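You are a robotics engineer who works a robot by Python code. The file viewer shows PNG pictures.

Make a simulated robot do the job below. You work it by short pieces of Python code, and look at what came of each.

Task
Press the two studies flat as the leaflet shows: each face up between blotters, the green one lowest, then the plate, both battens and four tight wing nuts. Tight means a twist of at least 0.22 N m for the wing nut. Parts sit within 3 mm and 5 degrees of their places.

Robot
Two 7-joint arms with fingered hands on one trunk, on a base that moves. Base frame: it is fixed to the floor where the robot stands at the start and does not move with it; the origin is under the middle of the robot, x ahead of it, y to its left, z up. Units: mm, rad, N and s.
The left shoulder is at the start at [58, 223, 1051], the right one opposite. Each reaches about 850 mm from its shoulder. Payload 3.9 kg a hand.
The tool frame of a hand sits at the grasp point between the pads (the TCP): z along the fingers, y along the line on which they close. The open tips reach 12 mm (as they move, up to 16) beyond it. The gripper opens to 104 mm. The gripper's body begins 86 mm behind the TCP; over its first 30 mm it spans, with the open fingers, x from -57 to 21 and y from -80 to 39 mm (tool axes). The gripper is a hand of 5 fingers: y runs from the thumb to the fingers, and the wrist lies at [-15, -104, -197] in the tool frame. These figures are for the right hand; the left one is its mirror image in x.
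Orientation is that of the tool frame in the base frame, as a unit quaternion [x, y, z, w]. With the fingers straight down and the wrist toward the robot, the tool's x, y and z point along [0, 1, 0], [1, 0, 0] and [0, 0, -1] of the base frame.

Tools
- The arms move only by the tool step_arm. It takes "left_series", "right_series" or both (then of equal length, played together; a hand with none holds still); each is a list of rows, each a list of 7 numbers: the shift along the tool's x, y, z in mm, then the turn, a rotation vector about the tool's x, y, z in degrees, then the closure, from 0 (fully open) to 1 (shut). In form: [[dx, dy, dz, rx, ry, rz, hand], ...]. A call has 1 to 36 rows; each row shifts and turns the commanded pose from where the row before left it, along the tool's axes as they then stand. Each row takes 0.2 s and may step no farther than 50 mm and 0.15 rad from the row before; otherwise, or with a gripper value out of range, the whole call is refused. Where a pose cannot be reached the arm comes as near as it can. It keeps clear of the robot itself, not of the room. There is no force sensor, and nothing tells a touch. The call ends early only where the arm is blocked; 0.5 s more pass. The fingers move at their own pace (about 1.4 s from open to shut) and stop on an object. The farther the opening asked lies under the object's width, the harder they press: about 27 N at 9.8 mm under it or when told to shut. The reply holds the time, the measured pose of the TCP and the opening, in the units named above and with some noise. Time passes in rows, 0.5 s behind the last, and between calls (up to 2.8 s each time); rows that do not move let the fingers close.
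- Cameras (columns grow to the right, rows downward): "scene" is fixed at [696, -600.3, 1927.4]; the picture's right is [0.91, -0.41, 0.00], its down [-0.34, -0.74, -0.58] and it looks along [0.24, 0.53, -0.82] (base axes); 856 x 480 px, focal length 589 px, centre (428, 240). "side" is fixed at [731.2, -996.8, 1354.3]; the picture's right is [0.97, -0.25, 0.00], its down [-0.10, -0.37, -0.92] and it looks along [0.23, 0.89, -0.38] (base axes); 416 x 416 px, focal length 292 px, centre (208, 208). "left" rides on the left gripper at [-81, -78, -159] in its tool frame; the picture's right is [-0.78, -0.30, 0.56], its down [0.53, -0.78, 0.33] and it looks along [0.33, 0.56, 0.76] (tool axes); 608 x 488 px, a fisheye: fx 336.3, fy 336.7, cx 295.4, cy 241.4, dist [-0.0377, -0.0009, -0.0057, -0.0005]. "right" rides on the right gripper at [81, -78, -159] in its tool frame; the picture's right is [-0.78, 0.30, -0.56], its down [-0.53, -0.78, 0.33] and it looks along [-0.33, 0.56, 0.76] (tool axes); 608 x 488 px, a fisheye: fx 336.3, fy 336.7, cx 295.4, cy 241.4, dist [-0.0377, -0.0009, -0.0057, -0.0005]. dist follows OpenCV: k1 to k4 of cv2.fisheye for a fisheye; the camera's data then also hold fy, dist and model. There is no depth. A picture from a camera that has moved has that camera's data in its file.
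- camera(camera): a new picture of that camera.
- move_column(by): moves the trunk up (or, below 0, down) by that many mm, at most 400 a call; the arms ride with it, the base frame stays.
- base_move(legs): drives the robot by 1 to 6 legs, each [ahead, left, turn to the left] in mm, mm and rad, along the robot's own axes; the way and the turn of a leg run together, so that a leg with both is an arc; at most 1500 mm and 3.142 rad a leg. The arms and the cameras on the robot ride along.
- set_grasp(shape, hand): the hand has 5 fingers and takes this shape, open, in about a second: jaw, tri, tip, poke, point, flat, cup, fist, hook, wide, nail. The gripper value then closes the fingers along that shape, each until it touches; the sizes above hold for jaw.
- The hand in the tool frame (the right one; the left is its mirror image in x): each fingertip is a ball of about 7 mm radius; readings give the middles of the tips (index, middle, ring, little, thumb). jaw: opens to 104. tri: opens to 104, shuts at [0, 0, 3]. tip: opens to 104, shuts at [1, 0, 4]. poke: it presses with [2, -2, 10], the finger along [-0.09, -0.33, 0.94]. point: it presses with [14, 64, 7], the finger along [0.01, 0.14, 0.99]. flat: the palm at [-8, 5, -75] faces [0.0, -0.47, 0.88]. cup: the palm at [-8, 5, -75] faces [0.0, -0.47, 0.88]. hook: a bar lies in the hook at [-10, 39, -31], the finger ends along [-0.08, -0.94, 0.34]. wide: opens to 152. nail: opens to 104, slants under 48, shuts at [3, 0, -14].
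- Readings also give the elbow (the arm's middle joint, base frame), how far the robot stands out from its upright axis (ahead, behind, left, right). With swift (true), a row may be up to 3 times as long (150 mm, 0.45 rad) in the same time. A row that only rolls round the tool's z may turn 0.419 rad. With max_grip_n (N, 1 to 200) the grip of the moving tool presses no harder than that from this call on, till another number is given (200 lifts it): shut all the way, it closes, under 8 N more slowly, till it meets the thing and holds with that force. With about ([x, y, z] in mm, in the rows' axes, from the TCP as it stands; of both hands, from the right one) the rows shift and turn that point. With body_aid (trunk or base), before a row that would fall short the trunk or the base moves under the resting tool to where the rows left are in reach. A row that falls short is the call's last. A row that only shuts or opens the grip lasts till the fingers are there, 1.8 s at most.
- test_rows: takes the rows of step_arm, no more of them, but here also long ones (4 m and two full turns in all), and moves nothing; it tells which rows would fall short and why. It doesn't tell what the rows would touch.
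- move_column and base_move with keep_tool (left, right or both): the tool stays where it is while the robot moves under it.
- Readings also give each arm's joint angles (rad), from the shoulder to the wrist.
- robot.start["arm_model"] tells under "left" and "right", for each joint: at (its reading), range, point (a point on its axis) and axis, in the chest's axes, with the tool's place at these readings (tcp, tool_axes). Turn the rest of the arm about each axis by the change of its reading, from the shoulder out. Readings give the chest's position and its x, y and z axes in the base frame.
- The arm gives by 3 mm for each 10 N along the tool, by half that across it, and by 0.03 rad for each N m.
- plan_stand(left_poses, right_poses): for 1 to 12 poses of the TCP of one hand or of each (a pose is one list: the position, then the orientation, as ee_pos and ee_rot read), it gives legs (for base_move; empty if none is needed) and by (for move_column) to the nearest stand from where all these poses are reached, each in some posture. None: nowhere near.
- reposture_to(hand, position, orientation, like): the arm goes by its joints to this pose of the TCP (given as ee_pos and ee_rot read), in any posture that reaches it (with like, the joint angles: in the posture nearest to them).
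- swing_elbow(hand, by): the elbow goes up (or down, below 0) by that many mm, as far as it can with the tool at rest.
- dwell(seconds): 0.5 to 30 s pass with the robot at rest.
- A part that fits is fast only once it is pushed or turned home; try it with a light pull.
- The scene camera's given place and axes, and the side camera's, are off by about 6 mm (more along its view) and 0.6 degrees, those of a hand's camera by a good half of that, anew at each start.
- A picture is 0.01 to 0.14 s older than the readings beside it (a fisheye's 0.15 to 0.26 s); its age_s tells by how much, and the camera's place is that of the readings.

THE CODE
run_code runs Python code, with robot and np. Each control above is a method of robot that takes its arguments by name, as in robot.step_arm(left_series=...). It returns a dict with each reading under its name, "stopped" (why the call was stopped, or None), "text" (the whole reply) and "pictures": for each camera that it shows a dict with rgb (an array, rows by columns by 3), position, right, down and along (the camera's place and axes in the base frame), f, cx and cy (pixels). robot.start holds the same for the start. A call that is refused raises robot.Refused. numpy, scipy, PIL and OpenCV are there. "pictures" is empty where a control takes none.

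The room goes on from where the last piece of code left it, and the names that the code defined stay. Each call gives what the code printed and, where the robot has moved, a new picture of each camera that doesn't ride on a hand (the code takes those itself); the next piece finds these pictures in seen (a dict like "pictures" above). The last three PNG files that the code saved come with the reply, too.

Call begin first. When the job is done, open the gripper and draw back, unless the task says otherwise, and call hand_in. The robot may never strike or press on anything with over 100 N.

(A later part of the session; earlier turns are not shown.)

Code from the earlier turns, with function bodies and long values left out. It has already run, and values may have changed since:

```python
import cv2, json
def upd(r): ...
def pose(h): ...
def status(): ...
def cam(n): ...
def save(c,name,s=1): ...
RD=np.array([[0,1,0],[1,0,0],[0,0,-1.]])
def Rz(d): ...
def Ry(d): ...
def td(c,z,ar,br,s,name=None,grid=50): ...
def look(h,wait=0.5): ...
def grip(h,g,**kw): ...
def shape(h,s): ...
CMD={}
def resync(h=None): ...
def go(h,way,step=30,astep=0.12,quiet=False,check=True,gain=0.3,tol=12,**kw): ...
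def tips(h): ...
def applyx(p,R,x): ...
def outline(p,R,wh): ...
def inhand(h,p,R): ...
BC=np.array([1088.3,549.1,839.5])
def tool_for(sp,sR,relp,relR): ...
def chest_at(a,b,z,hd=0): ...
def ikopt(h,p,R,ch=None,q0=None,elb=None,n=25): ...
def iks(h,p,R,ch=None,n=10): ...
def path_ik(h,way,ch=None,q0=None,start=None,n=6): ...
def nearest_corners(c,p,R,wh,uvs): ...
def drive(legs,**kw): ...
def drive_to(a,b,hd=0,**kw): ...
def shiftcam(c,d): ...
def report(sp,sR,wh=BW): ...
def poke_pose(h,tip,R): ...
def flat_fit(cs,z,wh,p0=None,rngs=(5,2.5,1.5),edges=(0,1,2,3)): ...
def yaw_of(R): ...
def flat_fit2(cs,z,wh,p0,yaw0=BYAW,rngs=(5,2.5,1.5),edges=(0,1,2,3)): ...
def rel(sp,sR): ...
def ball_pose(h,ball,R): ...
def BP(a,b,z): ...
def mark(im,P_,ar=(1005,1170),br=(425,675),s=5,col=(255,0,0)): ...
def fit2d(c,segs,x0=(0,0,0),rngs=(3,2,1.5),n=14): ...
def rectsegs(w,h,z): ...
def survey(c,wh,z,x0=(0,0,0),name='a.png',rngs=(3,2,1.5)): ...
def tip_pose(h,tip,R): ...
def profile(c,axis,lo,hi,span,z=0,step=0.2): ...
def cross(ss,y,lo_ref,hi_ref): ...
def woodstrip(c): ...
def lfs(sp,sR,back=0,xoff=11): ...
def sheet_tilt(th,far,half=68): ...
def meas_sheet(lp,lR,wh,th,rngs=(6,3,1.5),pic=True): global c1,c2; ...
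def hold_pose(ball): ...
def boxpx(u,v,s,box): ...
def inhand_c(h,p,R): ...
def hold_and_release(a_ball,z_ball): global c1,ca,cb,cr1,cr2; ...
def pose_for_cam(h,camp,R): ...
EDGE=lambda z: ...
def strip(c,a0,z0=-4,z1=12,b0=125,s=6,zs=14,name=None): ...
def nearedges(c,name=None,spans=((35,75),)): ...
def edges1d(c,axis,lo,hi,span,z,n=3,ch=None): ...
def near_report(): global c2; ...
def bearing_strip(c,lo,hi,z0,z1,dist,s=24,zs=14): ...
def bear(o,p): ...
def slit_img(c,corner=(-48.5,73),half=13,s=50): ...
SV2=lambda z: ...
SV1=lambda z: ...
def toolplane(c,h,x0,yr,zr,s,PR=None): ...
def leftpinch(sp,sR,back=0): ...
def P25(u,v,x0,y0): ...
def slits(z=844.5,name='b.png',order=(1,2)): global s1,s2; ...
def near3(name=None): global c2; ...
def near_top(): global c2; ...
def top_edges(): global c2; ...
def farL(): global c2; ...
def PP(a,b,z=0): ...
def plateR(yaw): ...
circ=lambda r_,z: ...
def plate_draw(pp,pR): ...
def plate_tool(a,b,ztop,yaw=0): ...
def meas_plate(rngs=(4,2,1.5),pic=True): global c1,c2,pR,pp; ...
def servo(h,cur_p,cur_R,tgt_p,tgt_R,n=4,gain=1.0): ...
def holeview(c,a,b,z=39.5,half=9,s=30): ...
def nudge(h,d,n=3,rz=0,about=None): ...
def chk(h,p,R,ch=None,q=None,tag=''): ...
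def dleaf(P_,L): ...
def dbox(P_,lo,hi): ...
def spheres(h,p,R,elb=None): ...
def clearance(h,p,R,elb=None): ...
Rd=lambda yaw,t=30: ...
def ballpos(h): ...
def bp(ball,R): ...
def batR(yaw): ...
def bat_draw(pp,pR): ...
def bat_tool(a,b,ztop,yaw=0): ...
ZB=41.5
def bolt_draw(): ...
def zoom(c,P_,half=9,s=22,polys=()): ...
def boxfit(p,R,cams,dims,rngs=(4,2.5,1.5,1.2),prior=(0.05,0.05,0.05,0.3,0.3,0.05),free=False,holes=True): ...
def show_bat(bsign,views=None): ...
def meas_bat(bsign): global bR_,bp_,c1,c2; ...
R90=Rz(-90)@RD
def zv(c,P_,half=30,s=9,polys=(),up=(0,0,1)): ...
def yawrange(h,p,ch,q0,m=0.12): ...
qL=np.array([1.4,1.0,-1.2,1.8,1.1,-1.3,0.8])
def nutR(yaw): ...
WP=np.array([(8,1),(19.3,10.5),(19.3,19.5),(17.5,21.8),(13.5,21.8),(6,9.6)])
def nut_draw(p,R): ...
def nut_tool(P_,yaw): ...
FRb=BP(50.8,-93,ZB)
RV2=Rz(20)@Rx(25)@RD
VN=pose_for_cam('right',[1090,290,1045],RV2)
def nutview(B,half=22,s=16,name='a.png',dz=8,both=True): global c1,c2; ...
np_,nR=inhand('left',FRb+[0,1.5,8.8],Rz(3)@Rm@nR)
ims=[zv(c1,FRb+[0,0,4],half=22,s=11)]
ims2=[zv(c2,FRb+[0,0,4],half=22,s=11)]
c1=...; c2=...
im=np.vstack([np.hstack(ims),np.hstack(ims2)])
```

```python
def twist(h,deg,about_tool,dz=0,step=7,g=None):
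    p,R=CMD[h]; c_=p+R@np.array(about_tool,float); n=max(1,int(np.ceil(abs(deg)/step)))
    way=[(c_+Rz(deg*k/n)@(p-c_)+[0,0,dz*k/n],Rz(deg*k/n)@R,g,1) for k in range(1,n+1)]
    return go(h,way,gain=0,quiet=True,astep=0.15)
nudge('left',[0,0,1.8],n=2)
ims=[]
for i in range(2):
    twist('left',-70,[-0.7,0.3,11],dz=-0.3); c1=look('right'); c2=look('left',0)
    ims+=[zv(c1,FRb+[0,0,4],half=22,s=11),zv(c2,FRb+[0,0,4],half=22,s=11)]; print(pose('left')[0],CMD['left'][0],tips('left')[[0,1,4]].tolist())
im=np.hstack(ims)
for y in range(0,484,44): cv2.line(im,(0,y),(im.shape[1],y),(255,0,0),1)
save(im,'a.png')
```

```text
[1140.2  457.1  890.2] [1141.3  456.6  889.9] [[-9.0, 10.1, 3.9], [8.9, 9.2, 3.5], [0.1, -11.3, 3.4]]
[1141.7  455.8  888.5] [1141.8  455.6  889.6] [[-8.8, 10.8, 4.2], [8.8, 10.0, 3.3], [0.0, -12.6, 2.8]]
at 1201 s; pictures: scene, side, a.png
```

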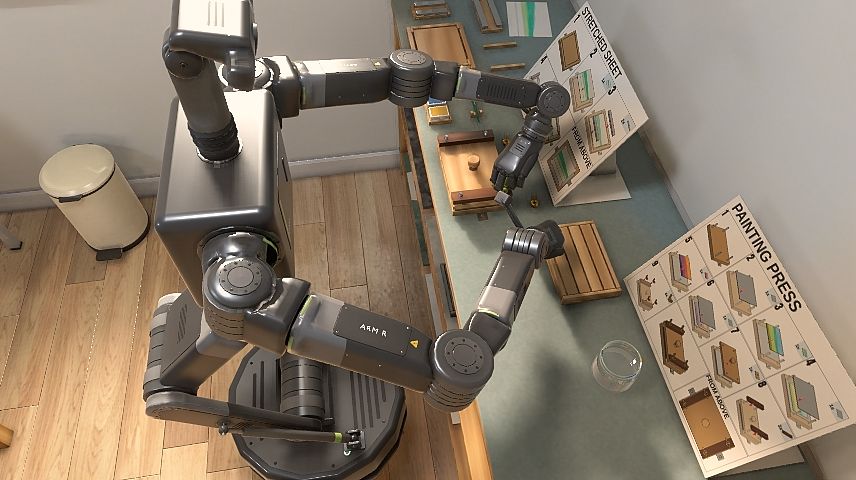

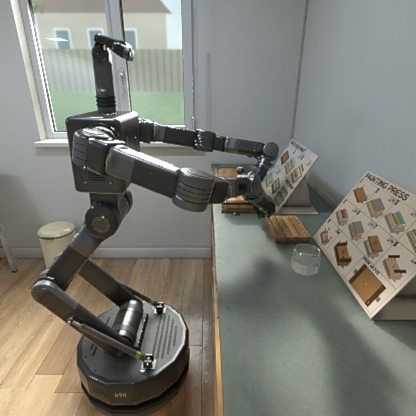

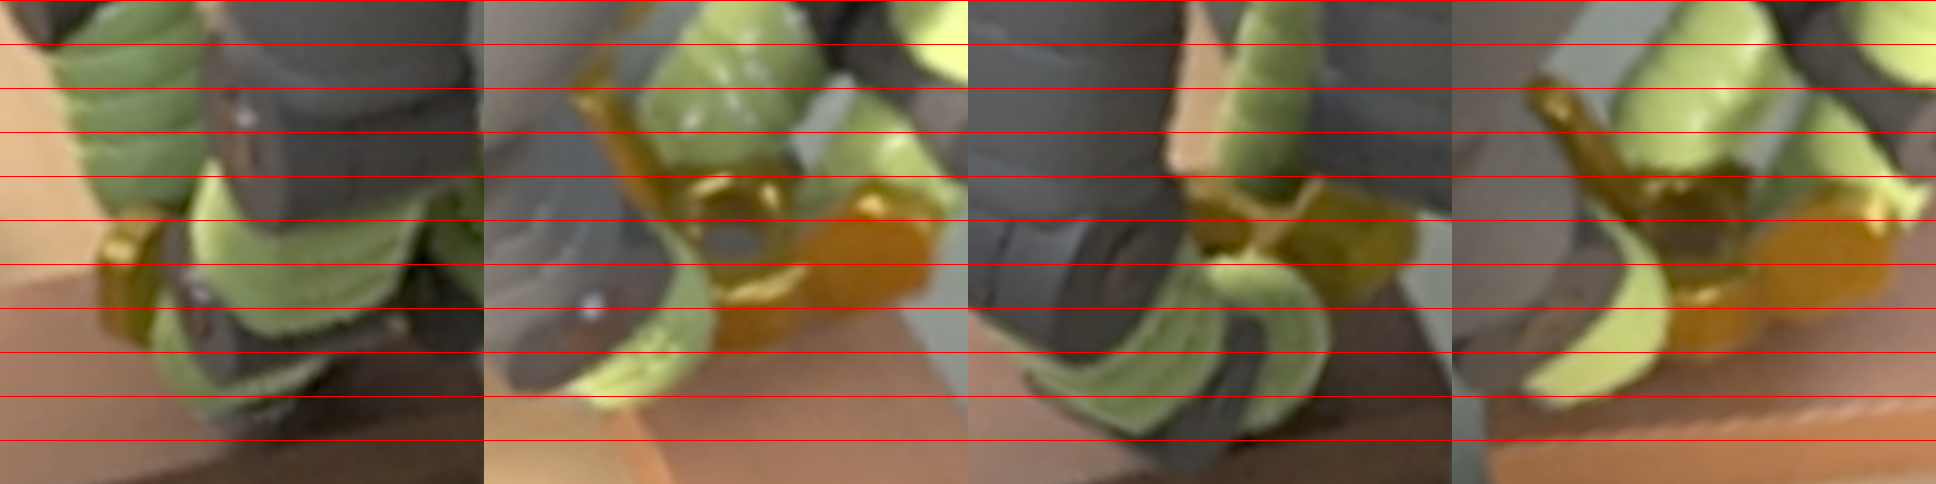

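```python
grip('left',0.62)
nudge('left',[0,0,35],n=3)
twist('left',140,[0,0,0],step=8)
def nutshow(B,z,yaw,cams,half=26,s=12,name='a.png'):
    P_=B+[0,0,z-ZB]
    bo=[[B+[r_*np.cos(t),r_*np.sin(t),zz] for t in np.linspace(0,2*np.pi,25)] for r_,zz in ((3,0),)]
    save(np.vstack([np.hstack([zv(c,B+[0,0,3],half=half,s=s,polys=nut_draw(P_,nutR(yaw))+bo) for c in cams]),np.hstack([zv(c,B+[0,0,3],half=half,s=s) for c in cams])]),name)
c1=look('right'); c2=look('left',0)
FRb=BP(51.4,-93,ZB)
nutshow(FRb,37,-120,(c1,c2))
```

```text
at 1213 s; pictures: scene, side, a.png
```

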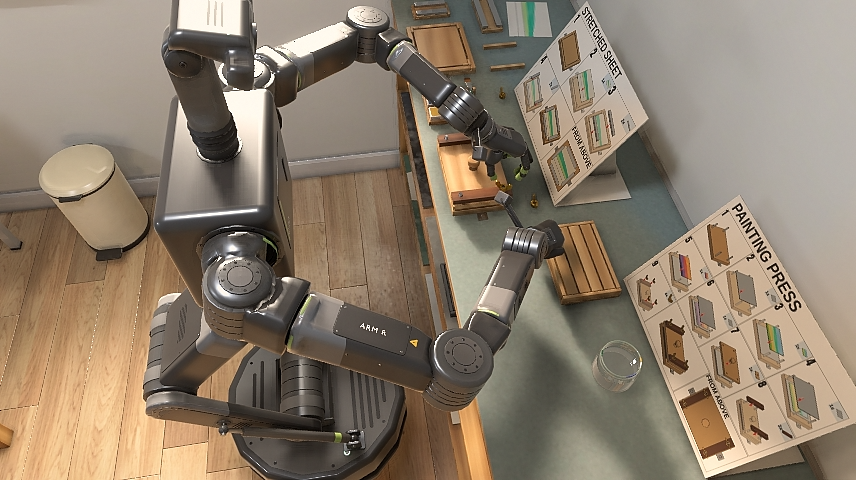

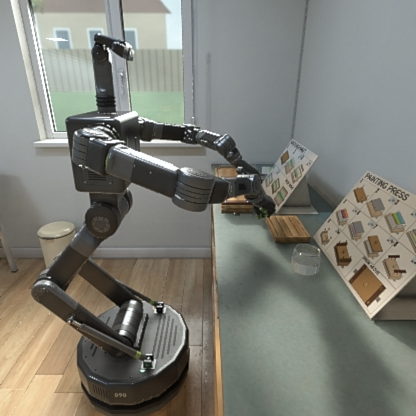

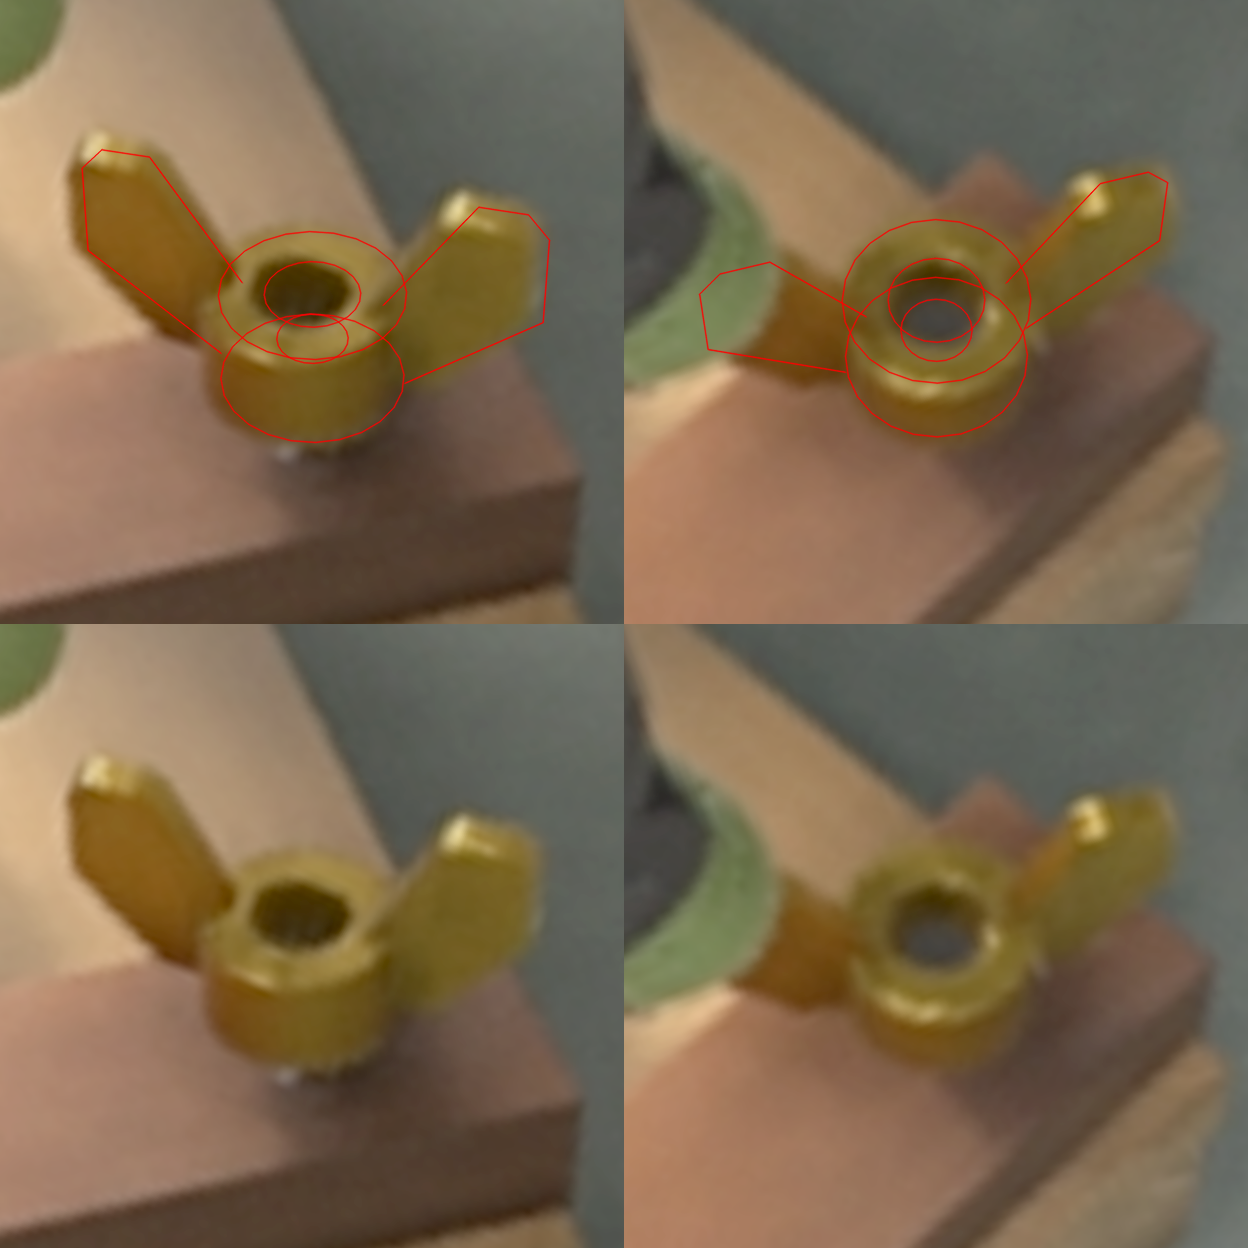

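```python
nudge('left',[0,0,20],n=2)
shape('left','poke'); grip('left',1.0,max_grip_n=200)
RS=Ry(-20)@RD
def circ_pt(B,bear_,z,r=17.5): return np.array([B[0]+r*np.cos(np.radians(bear_)),B[1]+r*np.sin(np.radians(bear_)),BC[2]+z])
def spin(B,b0,b1,z0,z1=None,R=None,step=15,r=17.5):
    R=RS if R is None else R; z1=z0 if z1 is None else z1; n=int(np.ceil(abs(b1-b0)/step))
    return go('left',[bp(circ_pt(B,b0+(b1-b0)*k/n,z0+(z1-z0)*k/n,r),R)+(None,1) for k in range(1,n+1)],gain=0,quiet=True)
FRb=BP(51,-93,ZB)
print(clearance('left',*bp(circ_pt(FRb,-120,50),RS)))
go('left',[bp(circ_pt(FRb,60,85),RS),bp(circ_pt(FRb,60,51),RS)],step=12)
print(ballpos('left')-circ_pt(FRb,60,51))
ims=[]
for k in range(2):
    spin(FRb,60-180*k,60-180*(k+1),51); c1=look('right'); print(ballpos('left')-circ_pt(FRb,60-180*(k+1),51),tips('left')[0])
    ims.append(zv(c1,FRb+[0,0,3],half=30,s=11,polys=nut_draw(FRb+[0,0,37-ZB],nutR(60-180*(k+1)-32-90))))
save(np.hstack(ims),'a.png')
```

```text
[(32, 'thumbb', 'press'), (47, 'palm', 'press'), (58, 'knuck', 'press')]
left at [1145.8  474.4  892.4] err [-0.7  0.3 -0.6] aerr [ 0.  -0.  -0.1] open 0.0
[-1.7  0.6 -0.8]
[-2.5 -0.9  1.4] [-2.5  0.5  2.6]
[0.9 1.7 0.5] [-1.8  1.5  3.3]
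at 1232 s; pictures: scene, side, a.png
```

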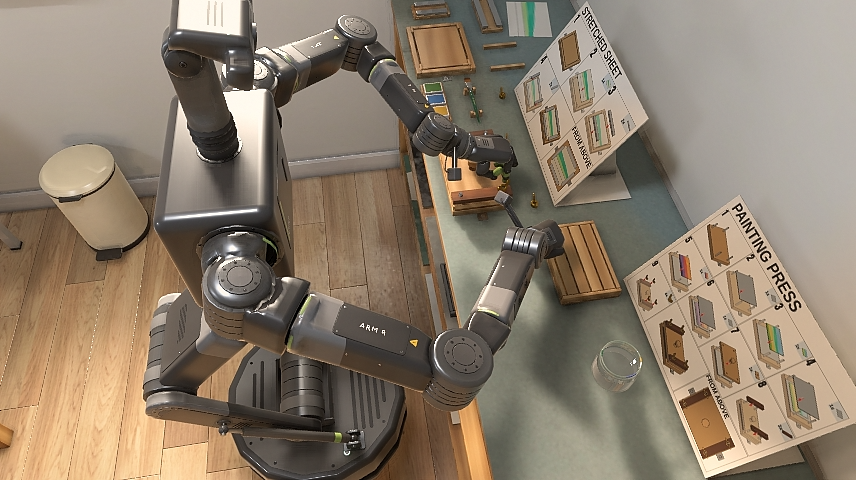

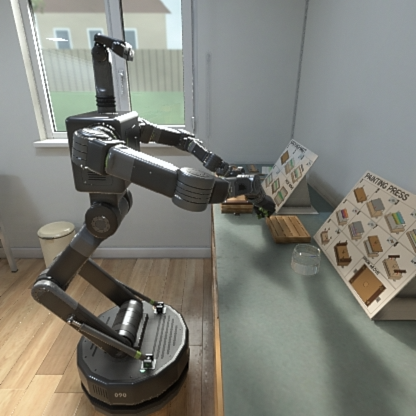

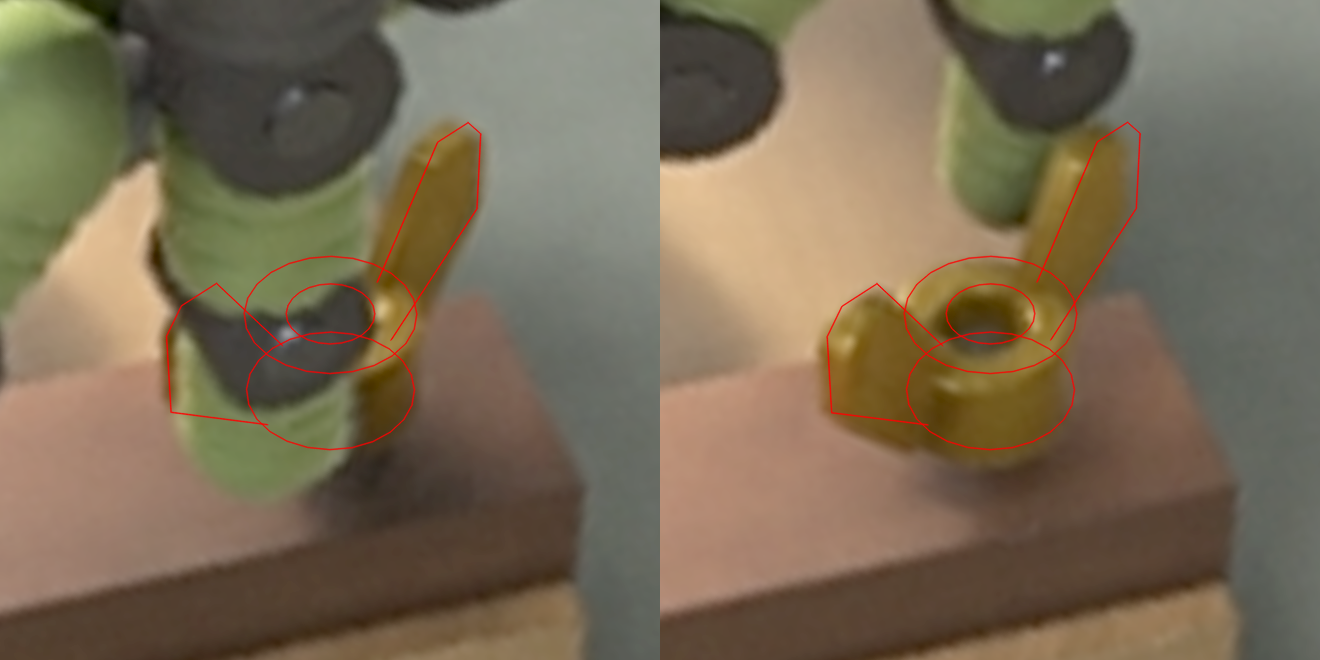

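```python
imA=zv(c1,FRb+[0,0,3],half=26,s=13)
spin(FRb,60,60-360,51,50); c1=look('right'); print(ballpos('left')-circ_pt(FRb,60,50),tips('left')[0])
im=np.hstack([imA,zv(c1,FRb+[0,0,3],half=26,s=13)])
for y in range(0,im.shape[0],26): cv2.line(im,(0,y),(im.shape[1],y),(255,0,0),1)
save(im,'a.png')
spin(FRb,60,75,50); nudge('left',[0,0,50],n=3)
```

```text
[ 2.5  2.4 -0.8] [-1.9  4.   4. ]
at 1245 s; pictures: scene, side, a.png
```

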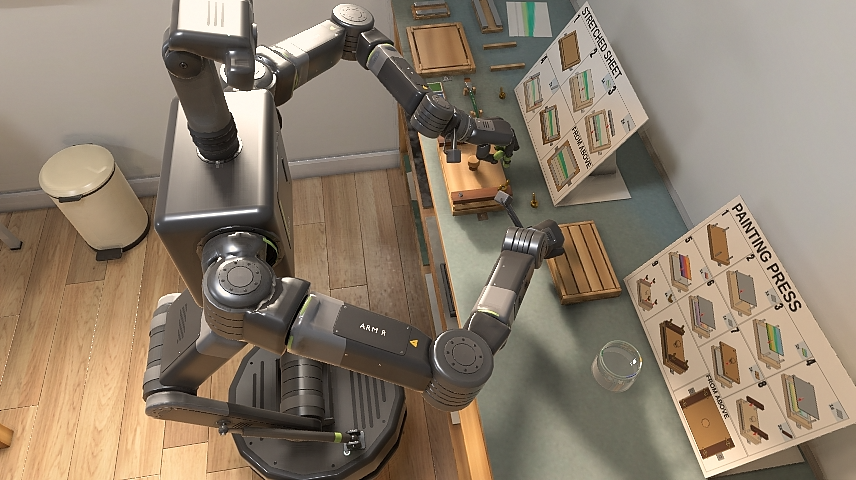

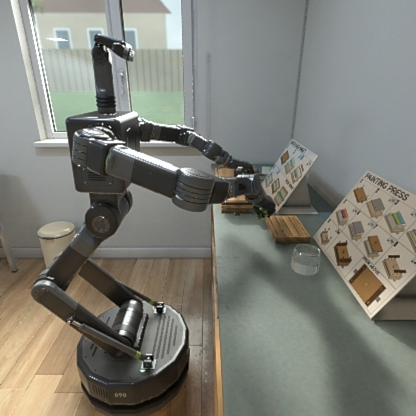

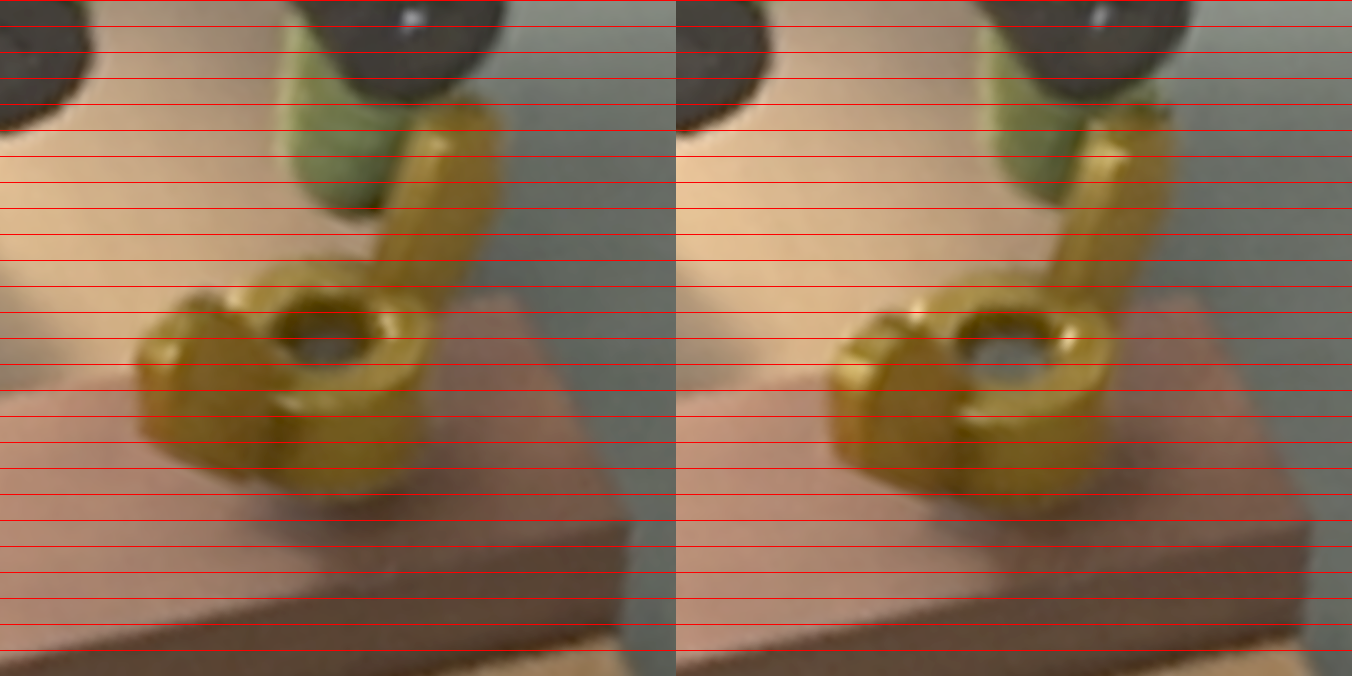

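```python
go('right',[(VN[0]+[-20,-60,40],RV2),([1060,60,1040],RD)],quiet=True)
go('left',[([1230,520,970],RD)])
cA=look('left')
go('left',[([1230,700,970],RD)])
cB=look('left')
save(np.hstack([td(cA,832,(1110,1280),(370,540),5,grid=20),td(cB,832,(1110,1280),(560,730),5,grid=20)]),'a.png'); print(cA['position'],cB['position'])
```

```text
left at [1229.5  520.6  969.7] err [-0.5  0.6 -0.3] aerr [ 0.  -0.3 -0.2] open 0.0
left at [1230.6  701.3  971.1] err [0.6 1.3 1.1] aerr [ 0.1 -0.1 -0.1] open 0.0
[1152.6  442.3 1124.6] [1154.1  621.9 1126.8]
at 1260 s; pictures: scene, side, a.png
```

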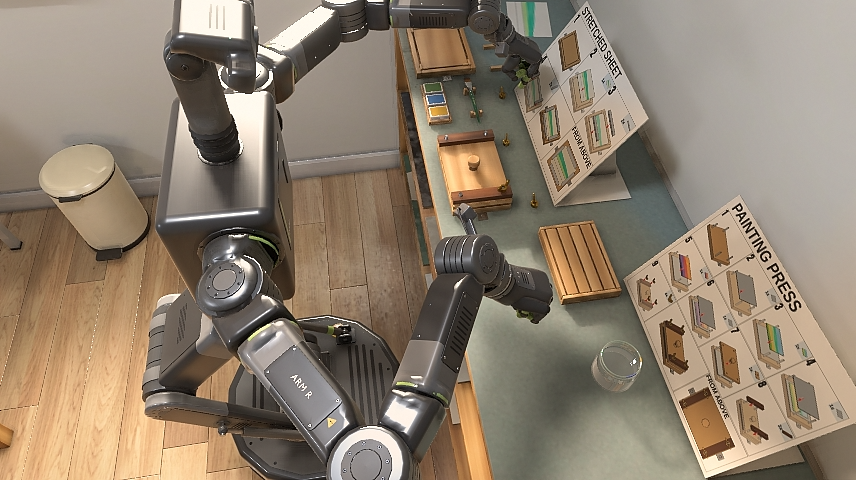

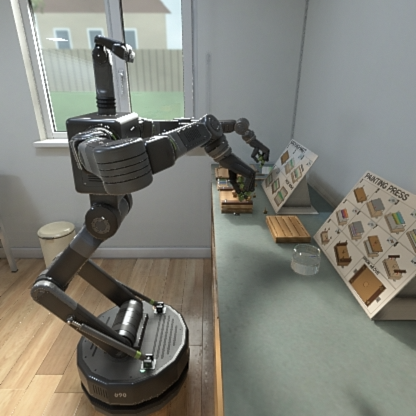

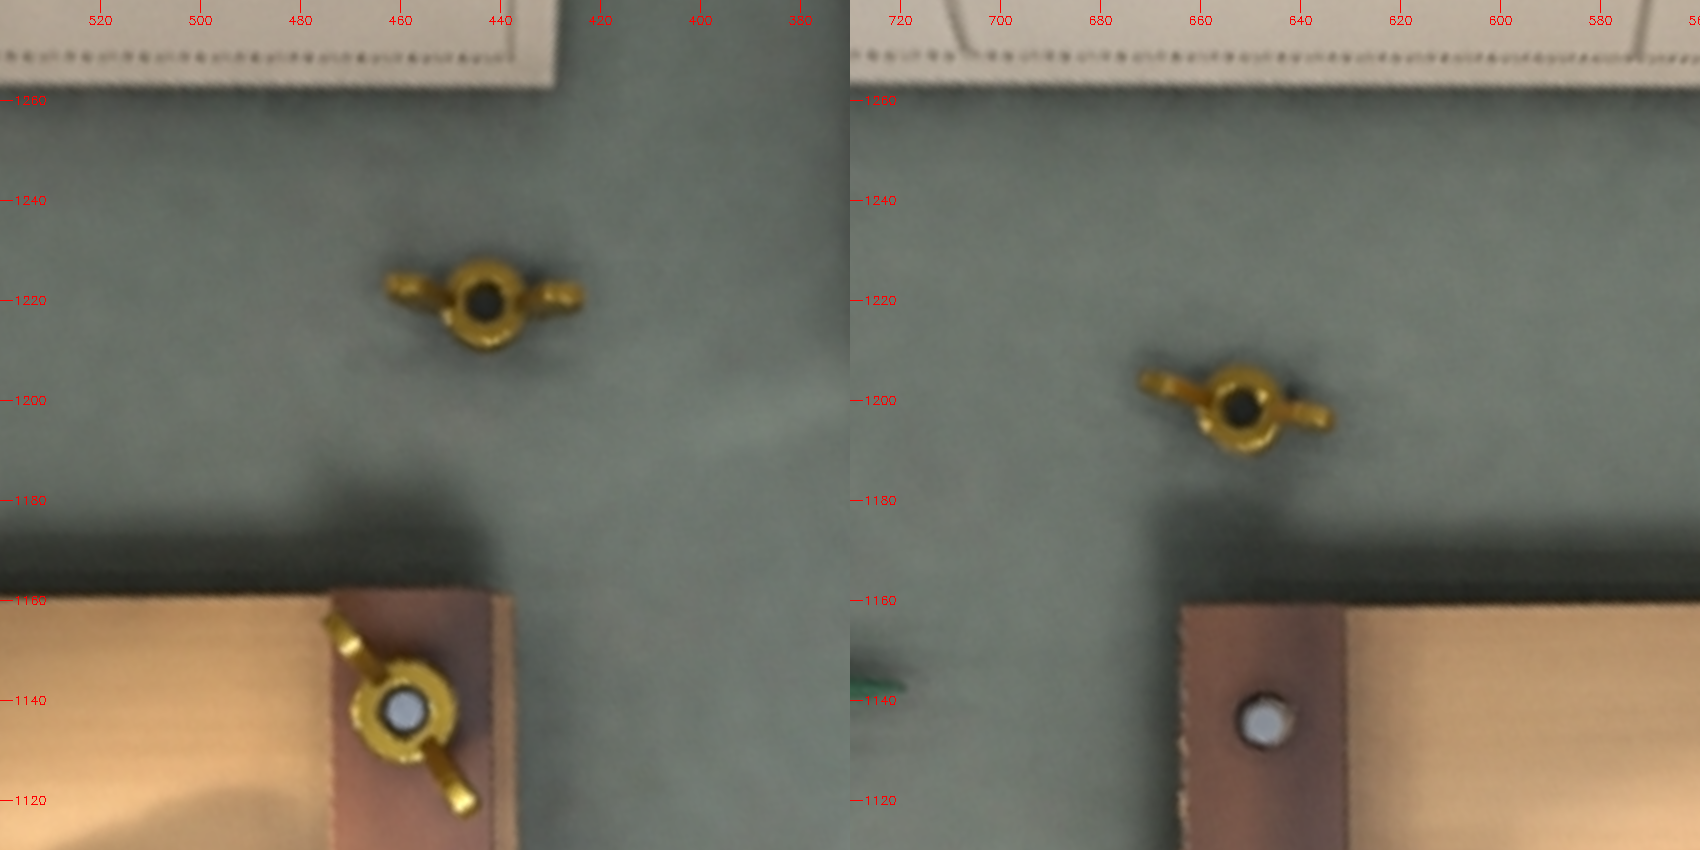

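```python
N1=np.array([1220,442.7,820.5]); N2=np.array([1198.4,651.5,820.5])
RS9=Rz(-90)@Ry(-15)@RD
for base in [(607,291,1185,0),(607,291,1085,0),(640,291,1085,0),(620,380,1085,0)]:
    ch=chest_at(*base); print(base,[yawrange('left',BP(a,b,52),ch,qL) for a,b in ((-50,-93),(50,-93),(-50,93),(50,93))])
    for N in (N1,N2):
        chk('left',N+[0,0,11],R90,ch,qL,'  pick'); chk('left',N+[15,0,11],RS9,ch,qL,'  spin')
for N in (N1,N2): print(clearance('left',N+[0,0,11],R90),clearance('left',N+[15,9,11],RS9),clearance('left',N+[-10,15,11],RS9))
```

```text
(607, 291, 1185, 0) [[80, -220], [120, -150], [110, -190], [140, -120]]
  pick [1.28, 0.14, -0.9, 0.24, 1.56, -1.4, -1.64] m 0.21 elb [ 939.  546. 1093.] wr [1235.  547. 1029.]
  spin none; all: []
  pick none; all: []
  spin none; all: []
(607, 291, 1085, 0) [[80, -190], [110, -150], [110, -140], [120, -120]]
  pick [1.45, 0.47, -1.17, 0.92, 1.82, -1.4, -1.2] m 0.6 elb [ 949.  646. 1012.] wr [1235.  547. 1029.]
  spin [1.36, 0.41, -0.92, 0.7, 1.87, -1.48, -1.42] m 0.53 elb [949. 630. 987.] wr [1250.  595.  995.]
  pick [1.48, 0.7, -1.16, 0.65, 1.9, -1.64, -1.63] m 0.37 elb [ 914.  711. 1029.] wr [1213.  756. 1029.]
  spin none; all: []
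(640, 291, 1085, 0) [[0, 0], [100, -160], [10, -150], [130, -130]]
  pick [1.42, 0.58, -1.19, 1.16, 1.83, -1.35, -1.09] m 0.66 elb [ 963.  679. 1006.] wr [1235.  547. 1029.]
  spin [1.28, 0.54, -0.93, 0.99, 1.91, -1.41, -1.29] m 0.6 elb [957. 669. 970.] wr [1250.  595.  995.]
  pick [1.42, 0.86, -1.17, 0.94, 1.96, -1.57, -1.52] m 0.44 elb [ 910.  750. 1024.] wr [1213.  756. 1029.]
  spin [1.39, 0.71, -0.99, 0.54, 2.03, -1.74, -1.73] m 0.27 elb [ 939.  716. 1010.] wr [1228.  803.  995.]
(620, 380, 1085, 0) [[70, -200], [110, -160], [0, -170], [120, -140]]
  pick [1.44, 0.36, -1.19, 1.01, 1.75, -1.31, -1.02] m 0.69 elb [ 974.  700. 1006.] wr [1235.  547. 1029.]
  spin [1.32, 0.33, -0.95, 0.88, 1.82, -1.34, -1.23] m 0.67 elb [965. 695. 972.] wr [1250.  595.  995.]
  pick [1.41, 0.74, -1.15, 1.03, 1.9, -1.48, -1.34] m 0.52 elb [ 915.  810. 1013.] wr [1213.  756. 1029.]
  spin [1.34, 0.65, -0.95, 0.76, 2.0, -1.59, -1.53] m 0.42 elb [926. 788. 992.] wr [1228.  804.  995.]
[(28, 'knuck', 'S'), (39, 'thumbb', 'press'), (40, 'palm', 'S')] [(17, 'knuck', 'S'), (22, 'palm', 'S'), (39, 'cuff', 'S')] [(28, 'thumbb', 'press'), (30, 'knuck', 'press'), (32, 'palm', 'press')]
[(18, 'knuck', 'press'), (28, 'palm', 'press'), (28, 'thumbb', 'press')] [(33, 'knuck', 'press'), (35, 'knuck', 'S'), (41, 'palm', 'S')] [(11, 'knuck', 'press'), (34, 'palm', 'press'), (44, 'thumbb', 'table')]
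at 1260 s; pictures: none, as the robot has not moved
```

```python
import inspect
cs=cam('scene'); save(cs['rgb'],'a.png')
cl=look('left',0); save(cl['rgb'],'b.png')
cr=look('right',0); save(cr['rgb'],'c.png')
print(pose('left'),pose('right'))
print(WP,np_,nR,RS)
```

```text
(array([1230.5,  701.2,  971.4]), array([[ 0.,  1.,  0.],
       [ 1., -0.,  0.],
       [ 0.,  0., -1.]])) (array([1058.9,   59.9, 1041.6]), array([[-0.,  1.,  0.],
       [ 1.,  0.,  0.],
       [ 0.,  0., -1.]]))
[[ 8.   1. ]
 [19.3 10.5]
 [19.3 19.5]
 [17.5 21.8]
 [13.5 21.8]
 [ 6.   9.6]] [-1.1  0.1 13.6] [[ 1.  -0.1 -0. ]
 [-0.1 -1.   0. ]
 [-0.  -0.  -1. ]] [[ 0.   0.9  0.3]
 [ 1.   0.   0. ]
 [ 0.   0.3 -0.9]]
at 1263 s; pictures: a.png, b.png, c.png
```

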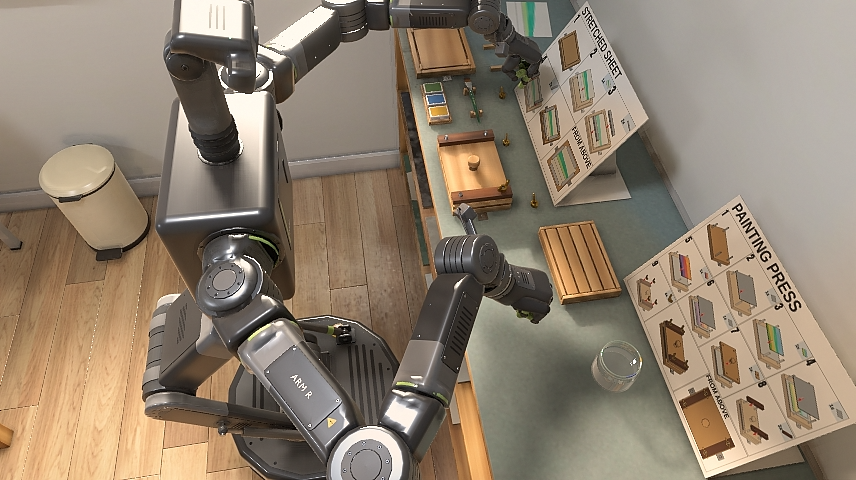

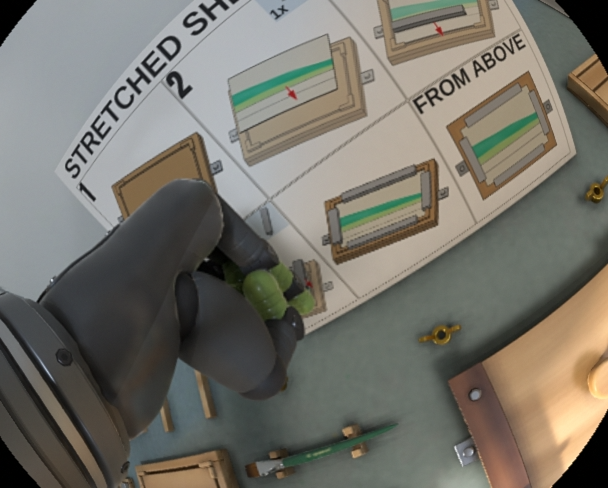

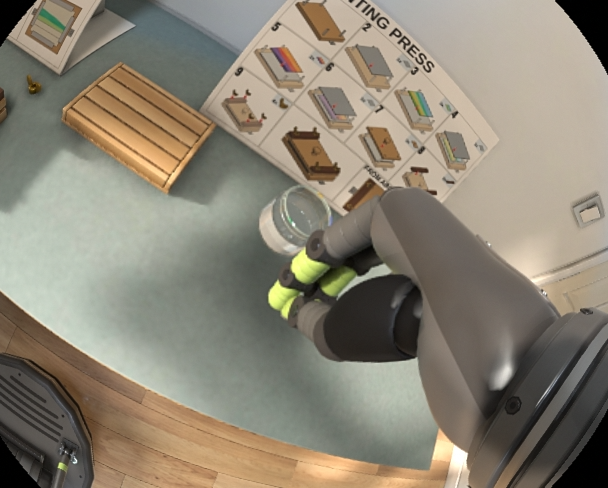

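```python
go('left',[([1160,600,1090],RD)])
drive_to(620,380,0)
upd(robot.move_column(by=-100)); resync(); status()
N1=np.array([1220,442.7,820.5]); N2=np.array([1198.4,651.5,820.5])
RS9=Rz(-90)@Ry(-15)@RD
for N in (N1,N2):
    for be in (90,45,0,-45,-90,180):
        p,R=bp(N+[17.5*np.cos(np.radians(be)),17.5*np.sin(np.radians(be)),9.5],RS9)
        q=chk('left',p,R,tag=str(be)); print(clearance('left',p,R))
```

```text
left at [1161.1  602.  1088.9] err [ 1.1  2.  -1.1] aerr [ 0.1 -0.1 -0.1] open 0.0
robot [618.6 379.9] 0.004
t 1271.6 robotT [618.5 379.7] hd 0.003 chest [ 629.6  378.3 1082.6] pitch 7.7 travel [-199.0, 193.0]
left [1170.3  691.1  991. ] y [1.0, -0.0, 0.003] z [0.003, -0.002, -1.0] open 0.0 poke q [1.36, 0.95, -0.72, 1.79, 1.06, -1.63, 0.58] elb [ 862.1  858.7 1023. ]
right [1070.2  150.2  943.7] y [1.0, 0.003, 0.003] z [0.003, 0.0, -1.0] open 0.0 tri q [1.5, 1.09, -1.1, 2.27, -2.04, 1.58, -2.05] elb [ 838.  -125.4 1053.2]
90 [1.28, 0.39, -0.9, 0.97, 1.81, -1.36, -1.21] m 0.64 elb [953. 714. 963.] wr [1237.  614.  996.]
[(28, 'knuck', 'S'), (34, 'palm', 'S'), (40, 'thumbb', 'press')]
45 [1.31, 0.34, -0.9, 0.87, 1.8, -1.38, -1.25] m 0.63 elb [961. 698. 969.] wr [1250.  609.  996.]
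[(17, 'knuck', 'S'), (23, 'palm', 'S'), (40, 'cuff', 'S')]
0 [1.32, 0.3, -0.9, 0.82, 1.79, -1.37, -1.26] m 0.63 elb [966. 685. 972.] wr [1255.  597.  996.]
[(13, 'knuck', 'S'), (19, 'palm', 'S'), (35, 'cuff', 'S')]
-45 [1.31, 0.3, -0.91, 0.86, 1.78, -1.35, -1.22] m 0.66 elb [965. 684. 969.] wr [1250.  584.  996.]
[(17, 'knuck', 'S'), (23, 'palm', 'S'), (40, 'cuff', 'S')]
-90 [1.29, 0.33, -0.92, 0.96, 1.78, -1.32, -1.16] m 0.68 elb [959. 695. 962.] wr [1237.  579.  996.]
[(28, 'knuck', 'S'), (34, 'palm', 'S'), (40, 'thumbb', 'press')]
180 [1.25, 0.42, -0.91, 1.09, 1.79, -1.32, -1.12] m 0.69 elb [946. 721. 954.] wr [1220.  597.  996.]
[(22, 'thumbb', 'press'), (26, 'knuck', 'press'), (28, 'palm', 'press')]
90 [1.32, 0.69, -0.93, 0.78, 2.0, -1.62, -1.54] m 0.39 elb [914. 799. 990.] wr [1216.  823.  996.]
[(22, 'knuck', 'press'), (45, 'palm', 'press'), (45, 'thumbb', 'table')]
45 [1.35, 0.63, -0.92, 0.68, 1.97, -1.64, -1.58] m 0.37 elb [927. 783. 995.] wr [1228.  818.  996.]
[(34, 'knuck', 'press'), (36, 'knuck', 'S'), (42, 'palm', 'S')]
0 [1.35, 0.61, -0.92, 0.68, 1.95, -1.63, -1.56] m 0.38 elb [932. 776. 994.] wr [1233.  806.  996.]
[(31, 'knuck', 'S'), (37, 'palm', 'S'), (38, 'knuck', 'press')]
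-45 [1.32, 0.63, -0.92, 0.77, 1.96, -1.59, -1.51] m 0.42 elb [925. 782. 988.] wr [1228.  793.  996.]
[(34, 'knuck', 'press'), (36, 'knuck', 'S'), (40, 'palm', 'press')]
-90 [1.28, 0.68, -0.91, 0.89, 1.98, -1.56, -1.46] m 0.45 elb [913. 796. 981.] wr [1216.  788.  996.]
[(22, 'knuck', 'press'), (28, 'palm', 'press'), (30, 'thumbb', 'press')]
180 [1.25, 0.75, -0.9, 0.98, 2.01, -1.55, -1.45] m 0.45 elb [896. 815. 979.] wr [1198.  806.  996.]
[(7, 'knuck', 'press'), (23, 'palm', 'press'), (33, 'thumbb', 'press')]
at 1272 s; pictures: scene, side
```

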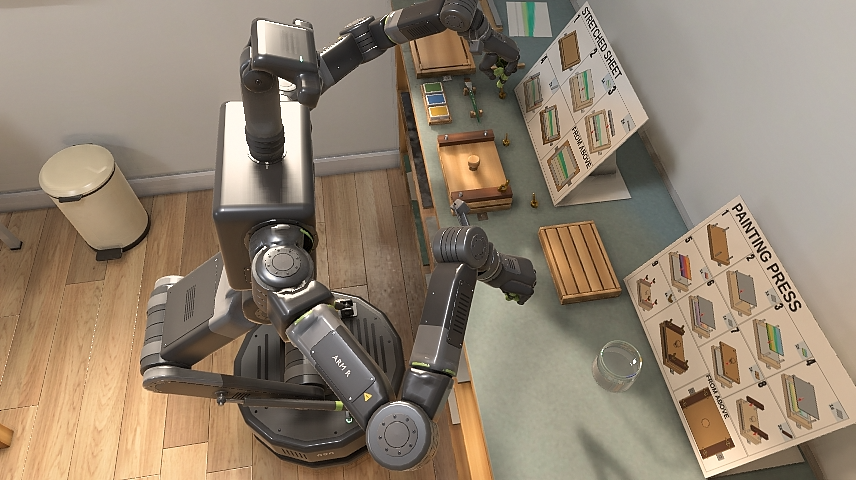

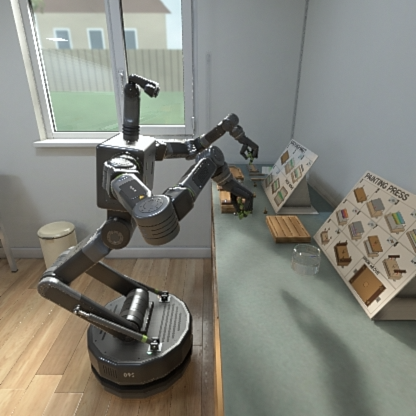

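```python
go('left',[([1170,660,990],Rz(-45)@RD),bp(N2+[10,0,110],RS9)])
go('left',[bp(N2+[15,-5,60],RS9)])
c=look('left'); save(c['rgb'],'b.png')
save(np.hstack([zv(c,N2+[0,0,8],half=35,s=9,polys=nut_draw(N2,nutR(-12))),zv(c,N2+[0,0,8],half=35,s=9)]),'a.png')
print(nutR(0), ballpos('left'))
```

```text
left at [1213.   654.9  932.3] err [ 2.2  1.3 -0.9] aerr [-0.2 -0.1 -0.3] open 0.0
left at [1216.4  648.7  882.1] err [ 0.6  0.  -1.1] aerr [-0.2 -0.2 -0.3] open 0.0
[[ 0. -1.  0.]
 [ 1.  0.  0.]
 [ 0.  0.  1.]] [1213.4  648.7  879.2]
at 1282 s; pictures: scene, side, b.png, a.png
```

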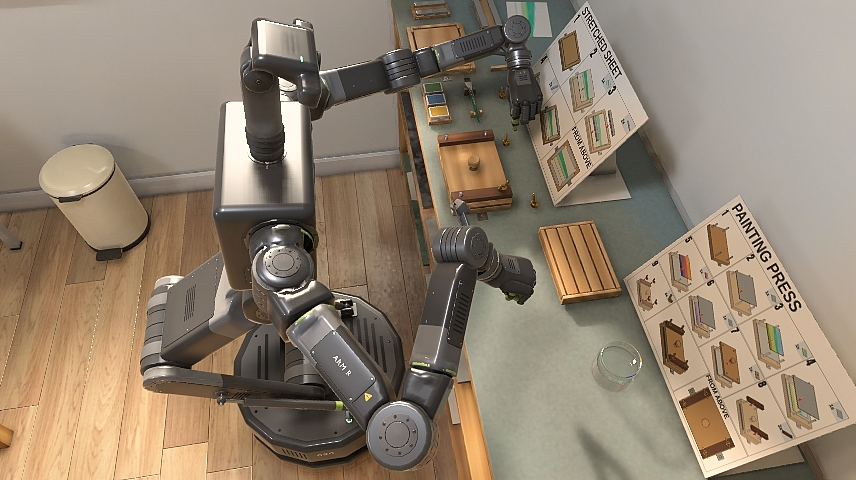

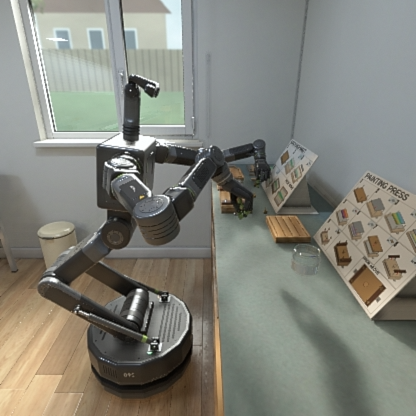

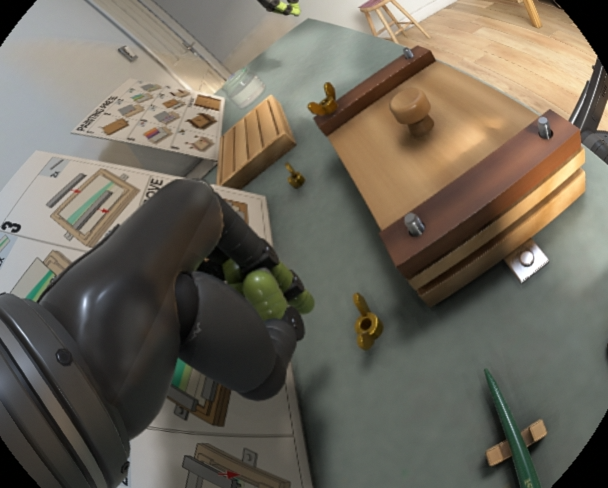

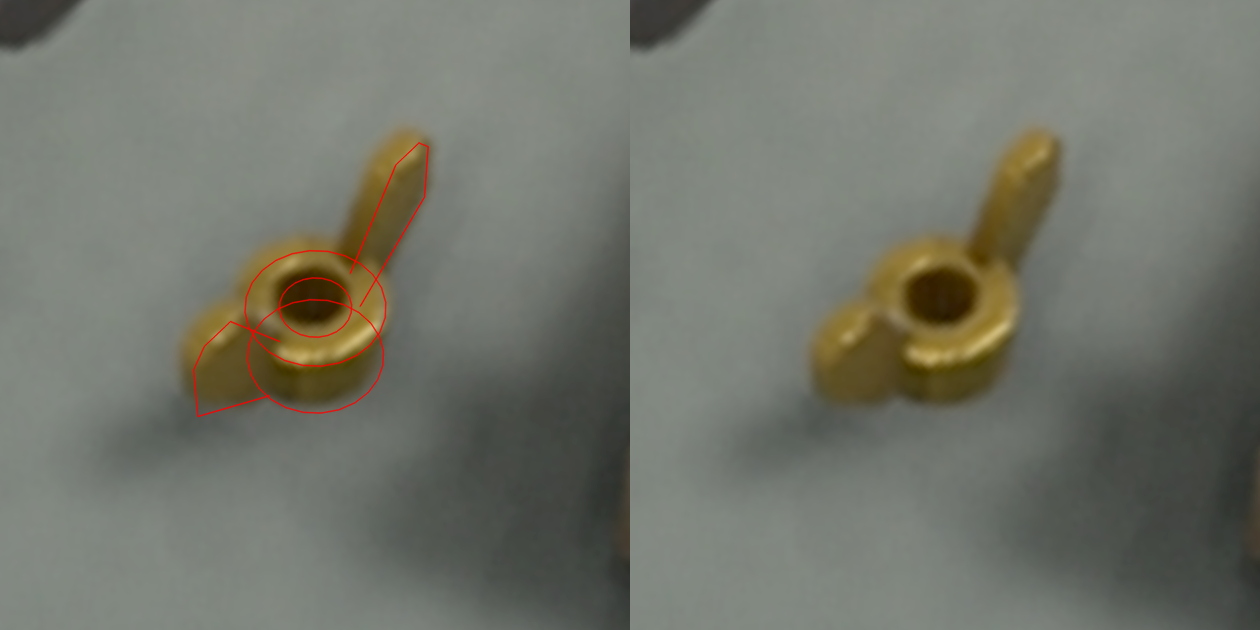

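```python
N2=N2+[0.7,-0.7,0]
zt=831.5-BC[2]
go('left',[bp(circ_pt(N2,125,zt+35),RS9)])
go('left',[bp(circ_pt(N2,125,zt),RS9)+(None,3)])
c=look('left'); im1=zv(c,N2+[0,0,8],half=45,s=6)
spin(N2,125,30,zt,R=RS9,step=10)
c=look('left'); im2=zv(c,N2+[0,0,8],half=45,s=6)
go('left',[bp(circ_pt(N2,45,zt,r=19),RS9),bp(circ_pt(N2,45,zt+45,r=19),RS9)])
c=look('left'); im3=zv(c,N2+[0,0,8],half=45,s=6,polys=nut_draw(N2,nutR(-90)))
save(np.hstack([im1,im2,im3]),'a.png')
```

```text
left at [1192.6  666.7  867.3] err [ 1.1 -0.6 -1.9] aerr [ 0.4 -0.2  0.3] open 0.0
left at [1191.5  667.3  831.7] err [ 0.1 -0.  -2.5] aerr [ 0.4 -0.2  0.3] open 0.0
left at [1216.1  668.8  878.9] err [ 1.1  2.4 -0.3] aerr [-0.2  0.  -0.3] open 0.0
at 1296 s; pictures: scene, side, a.png
```

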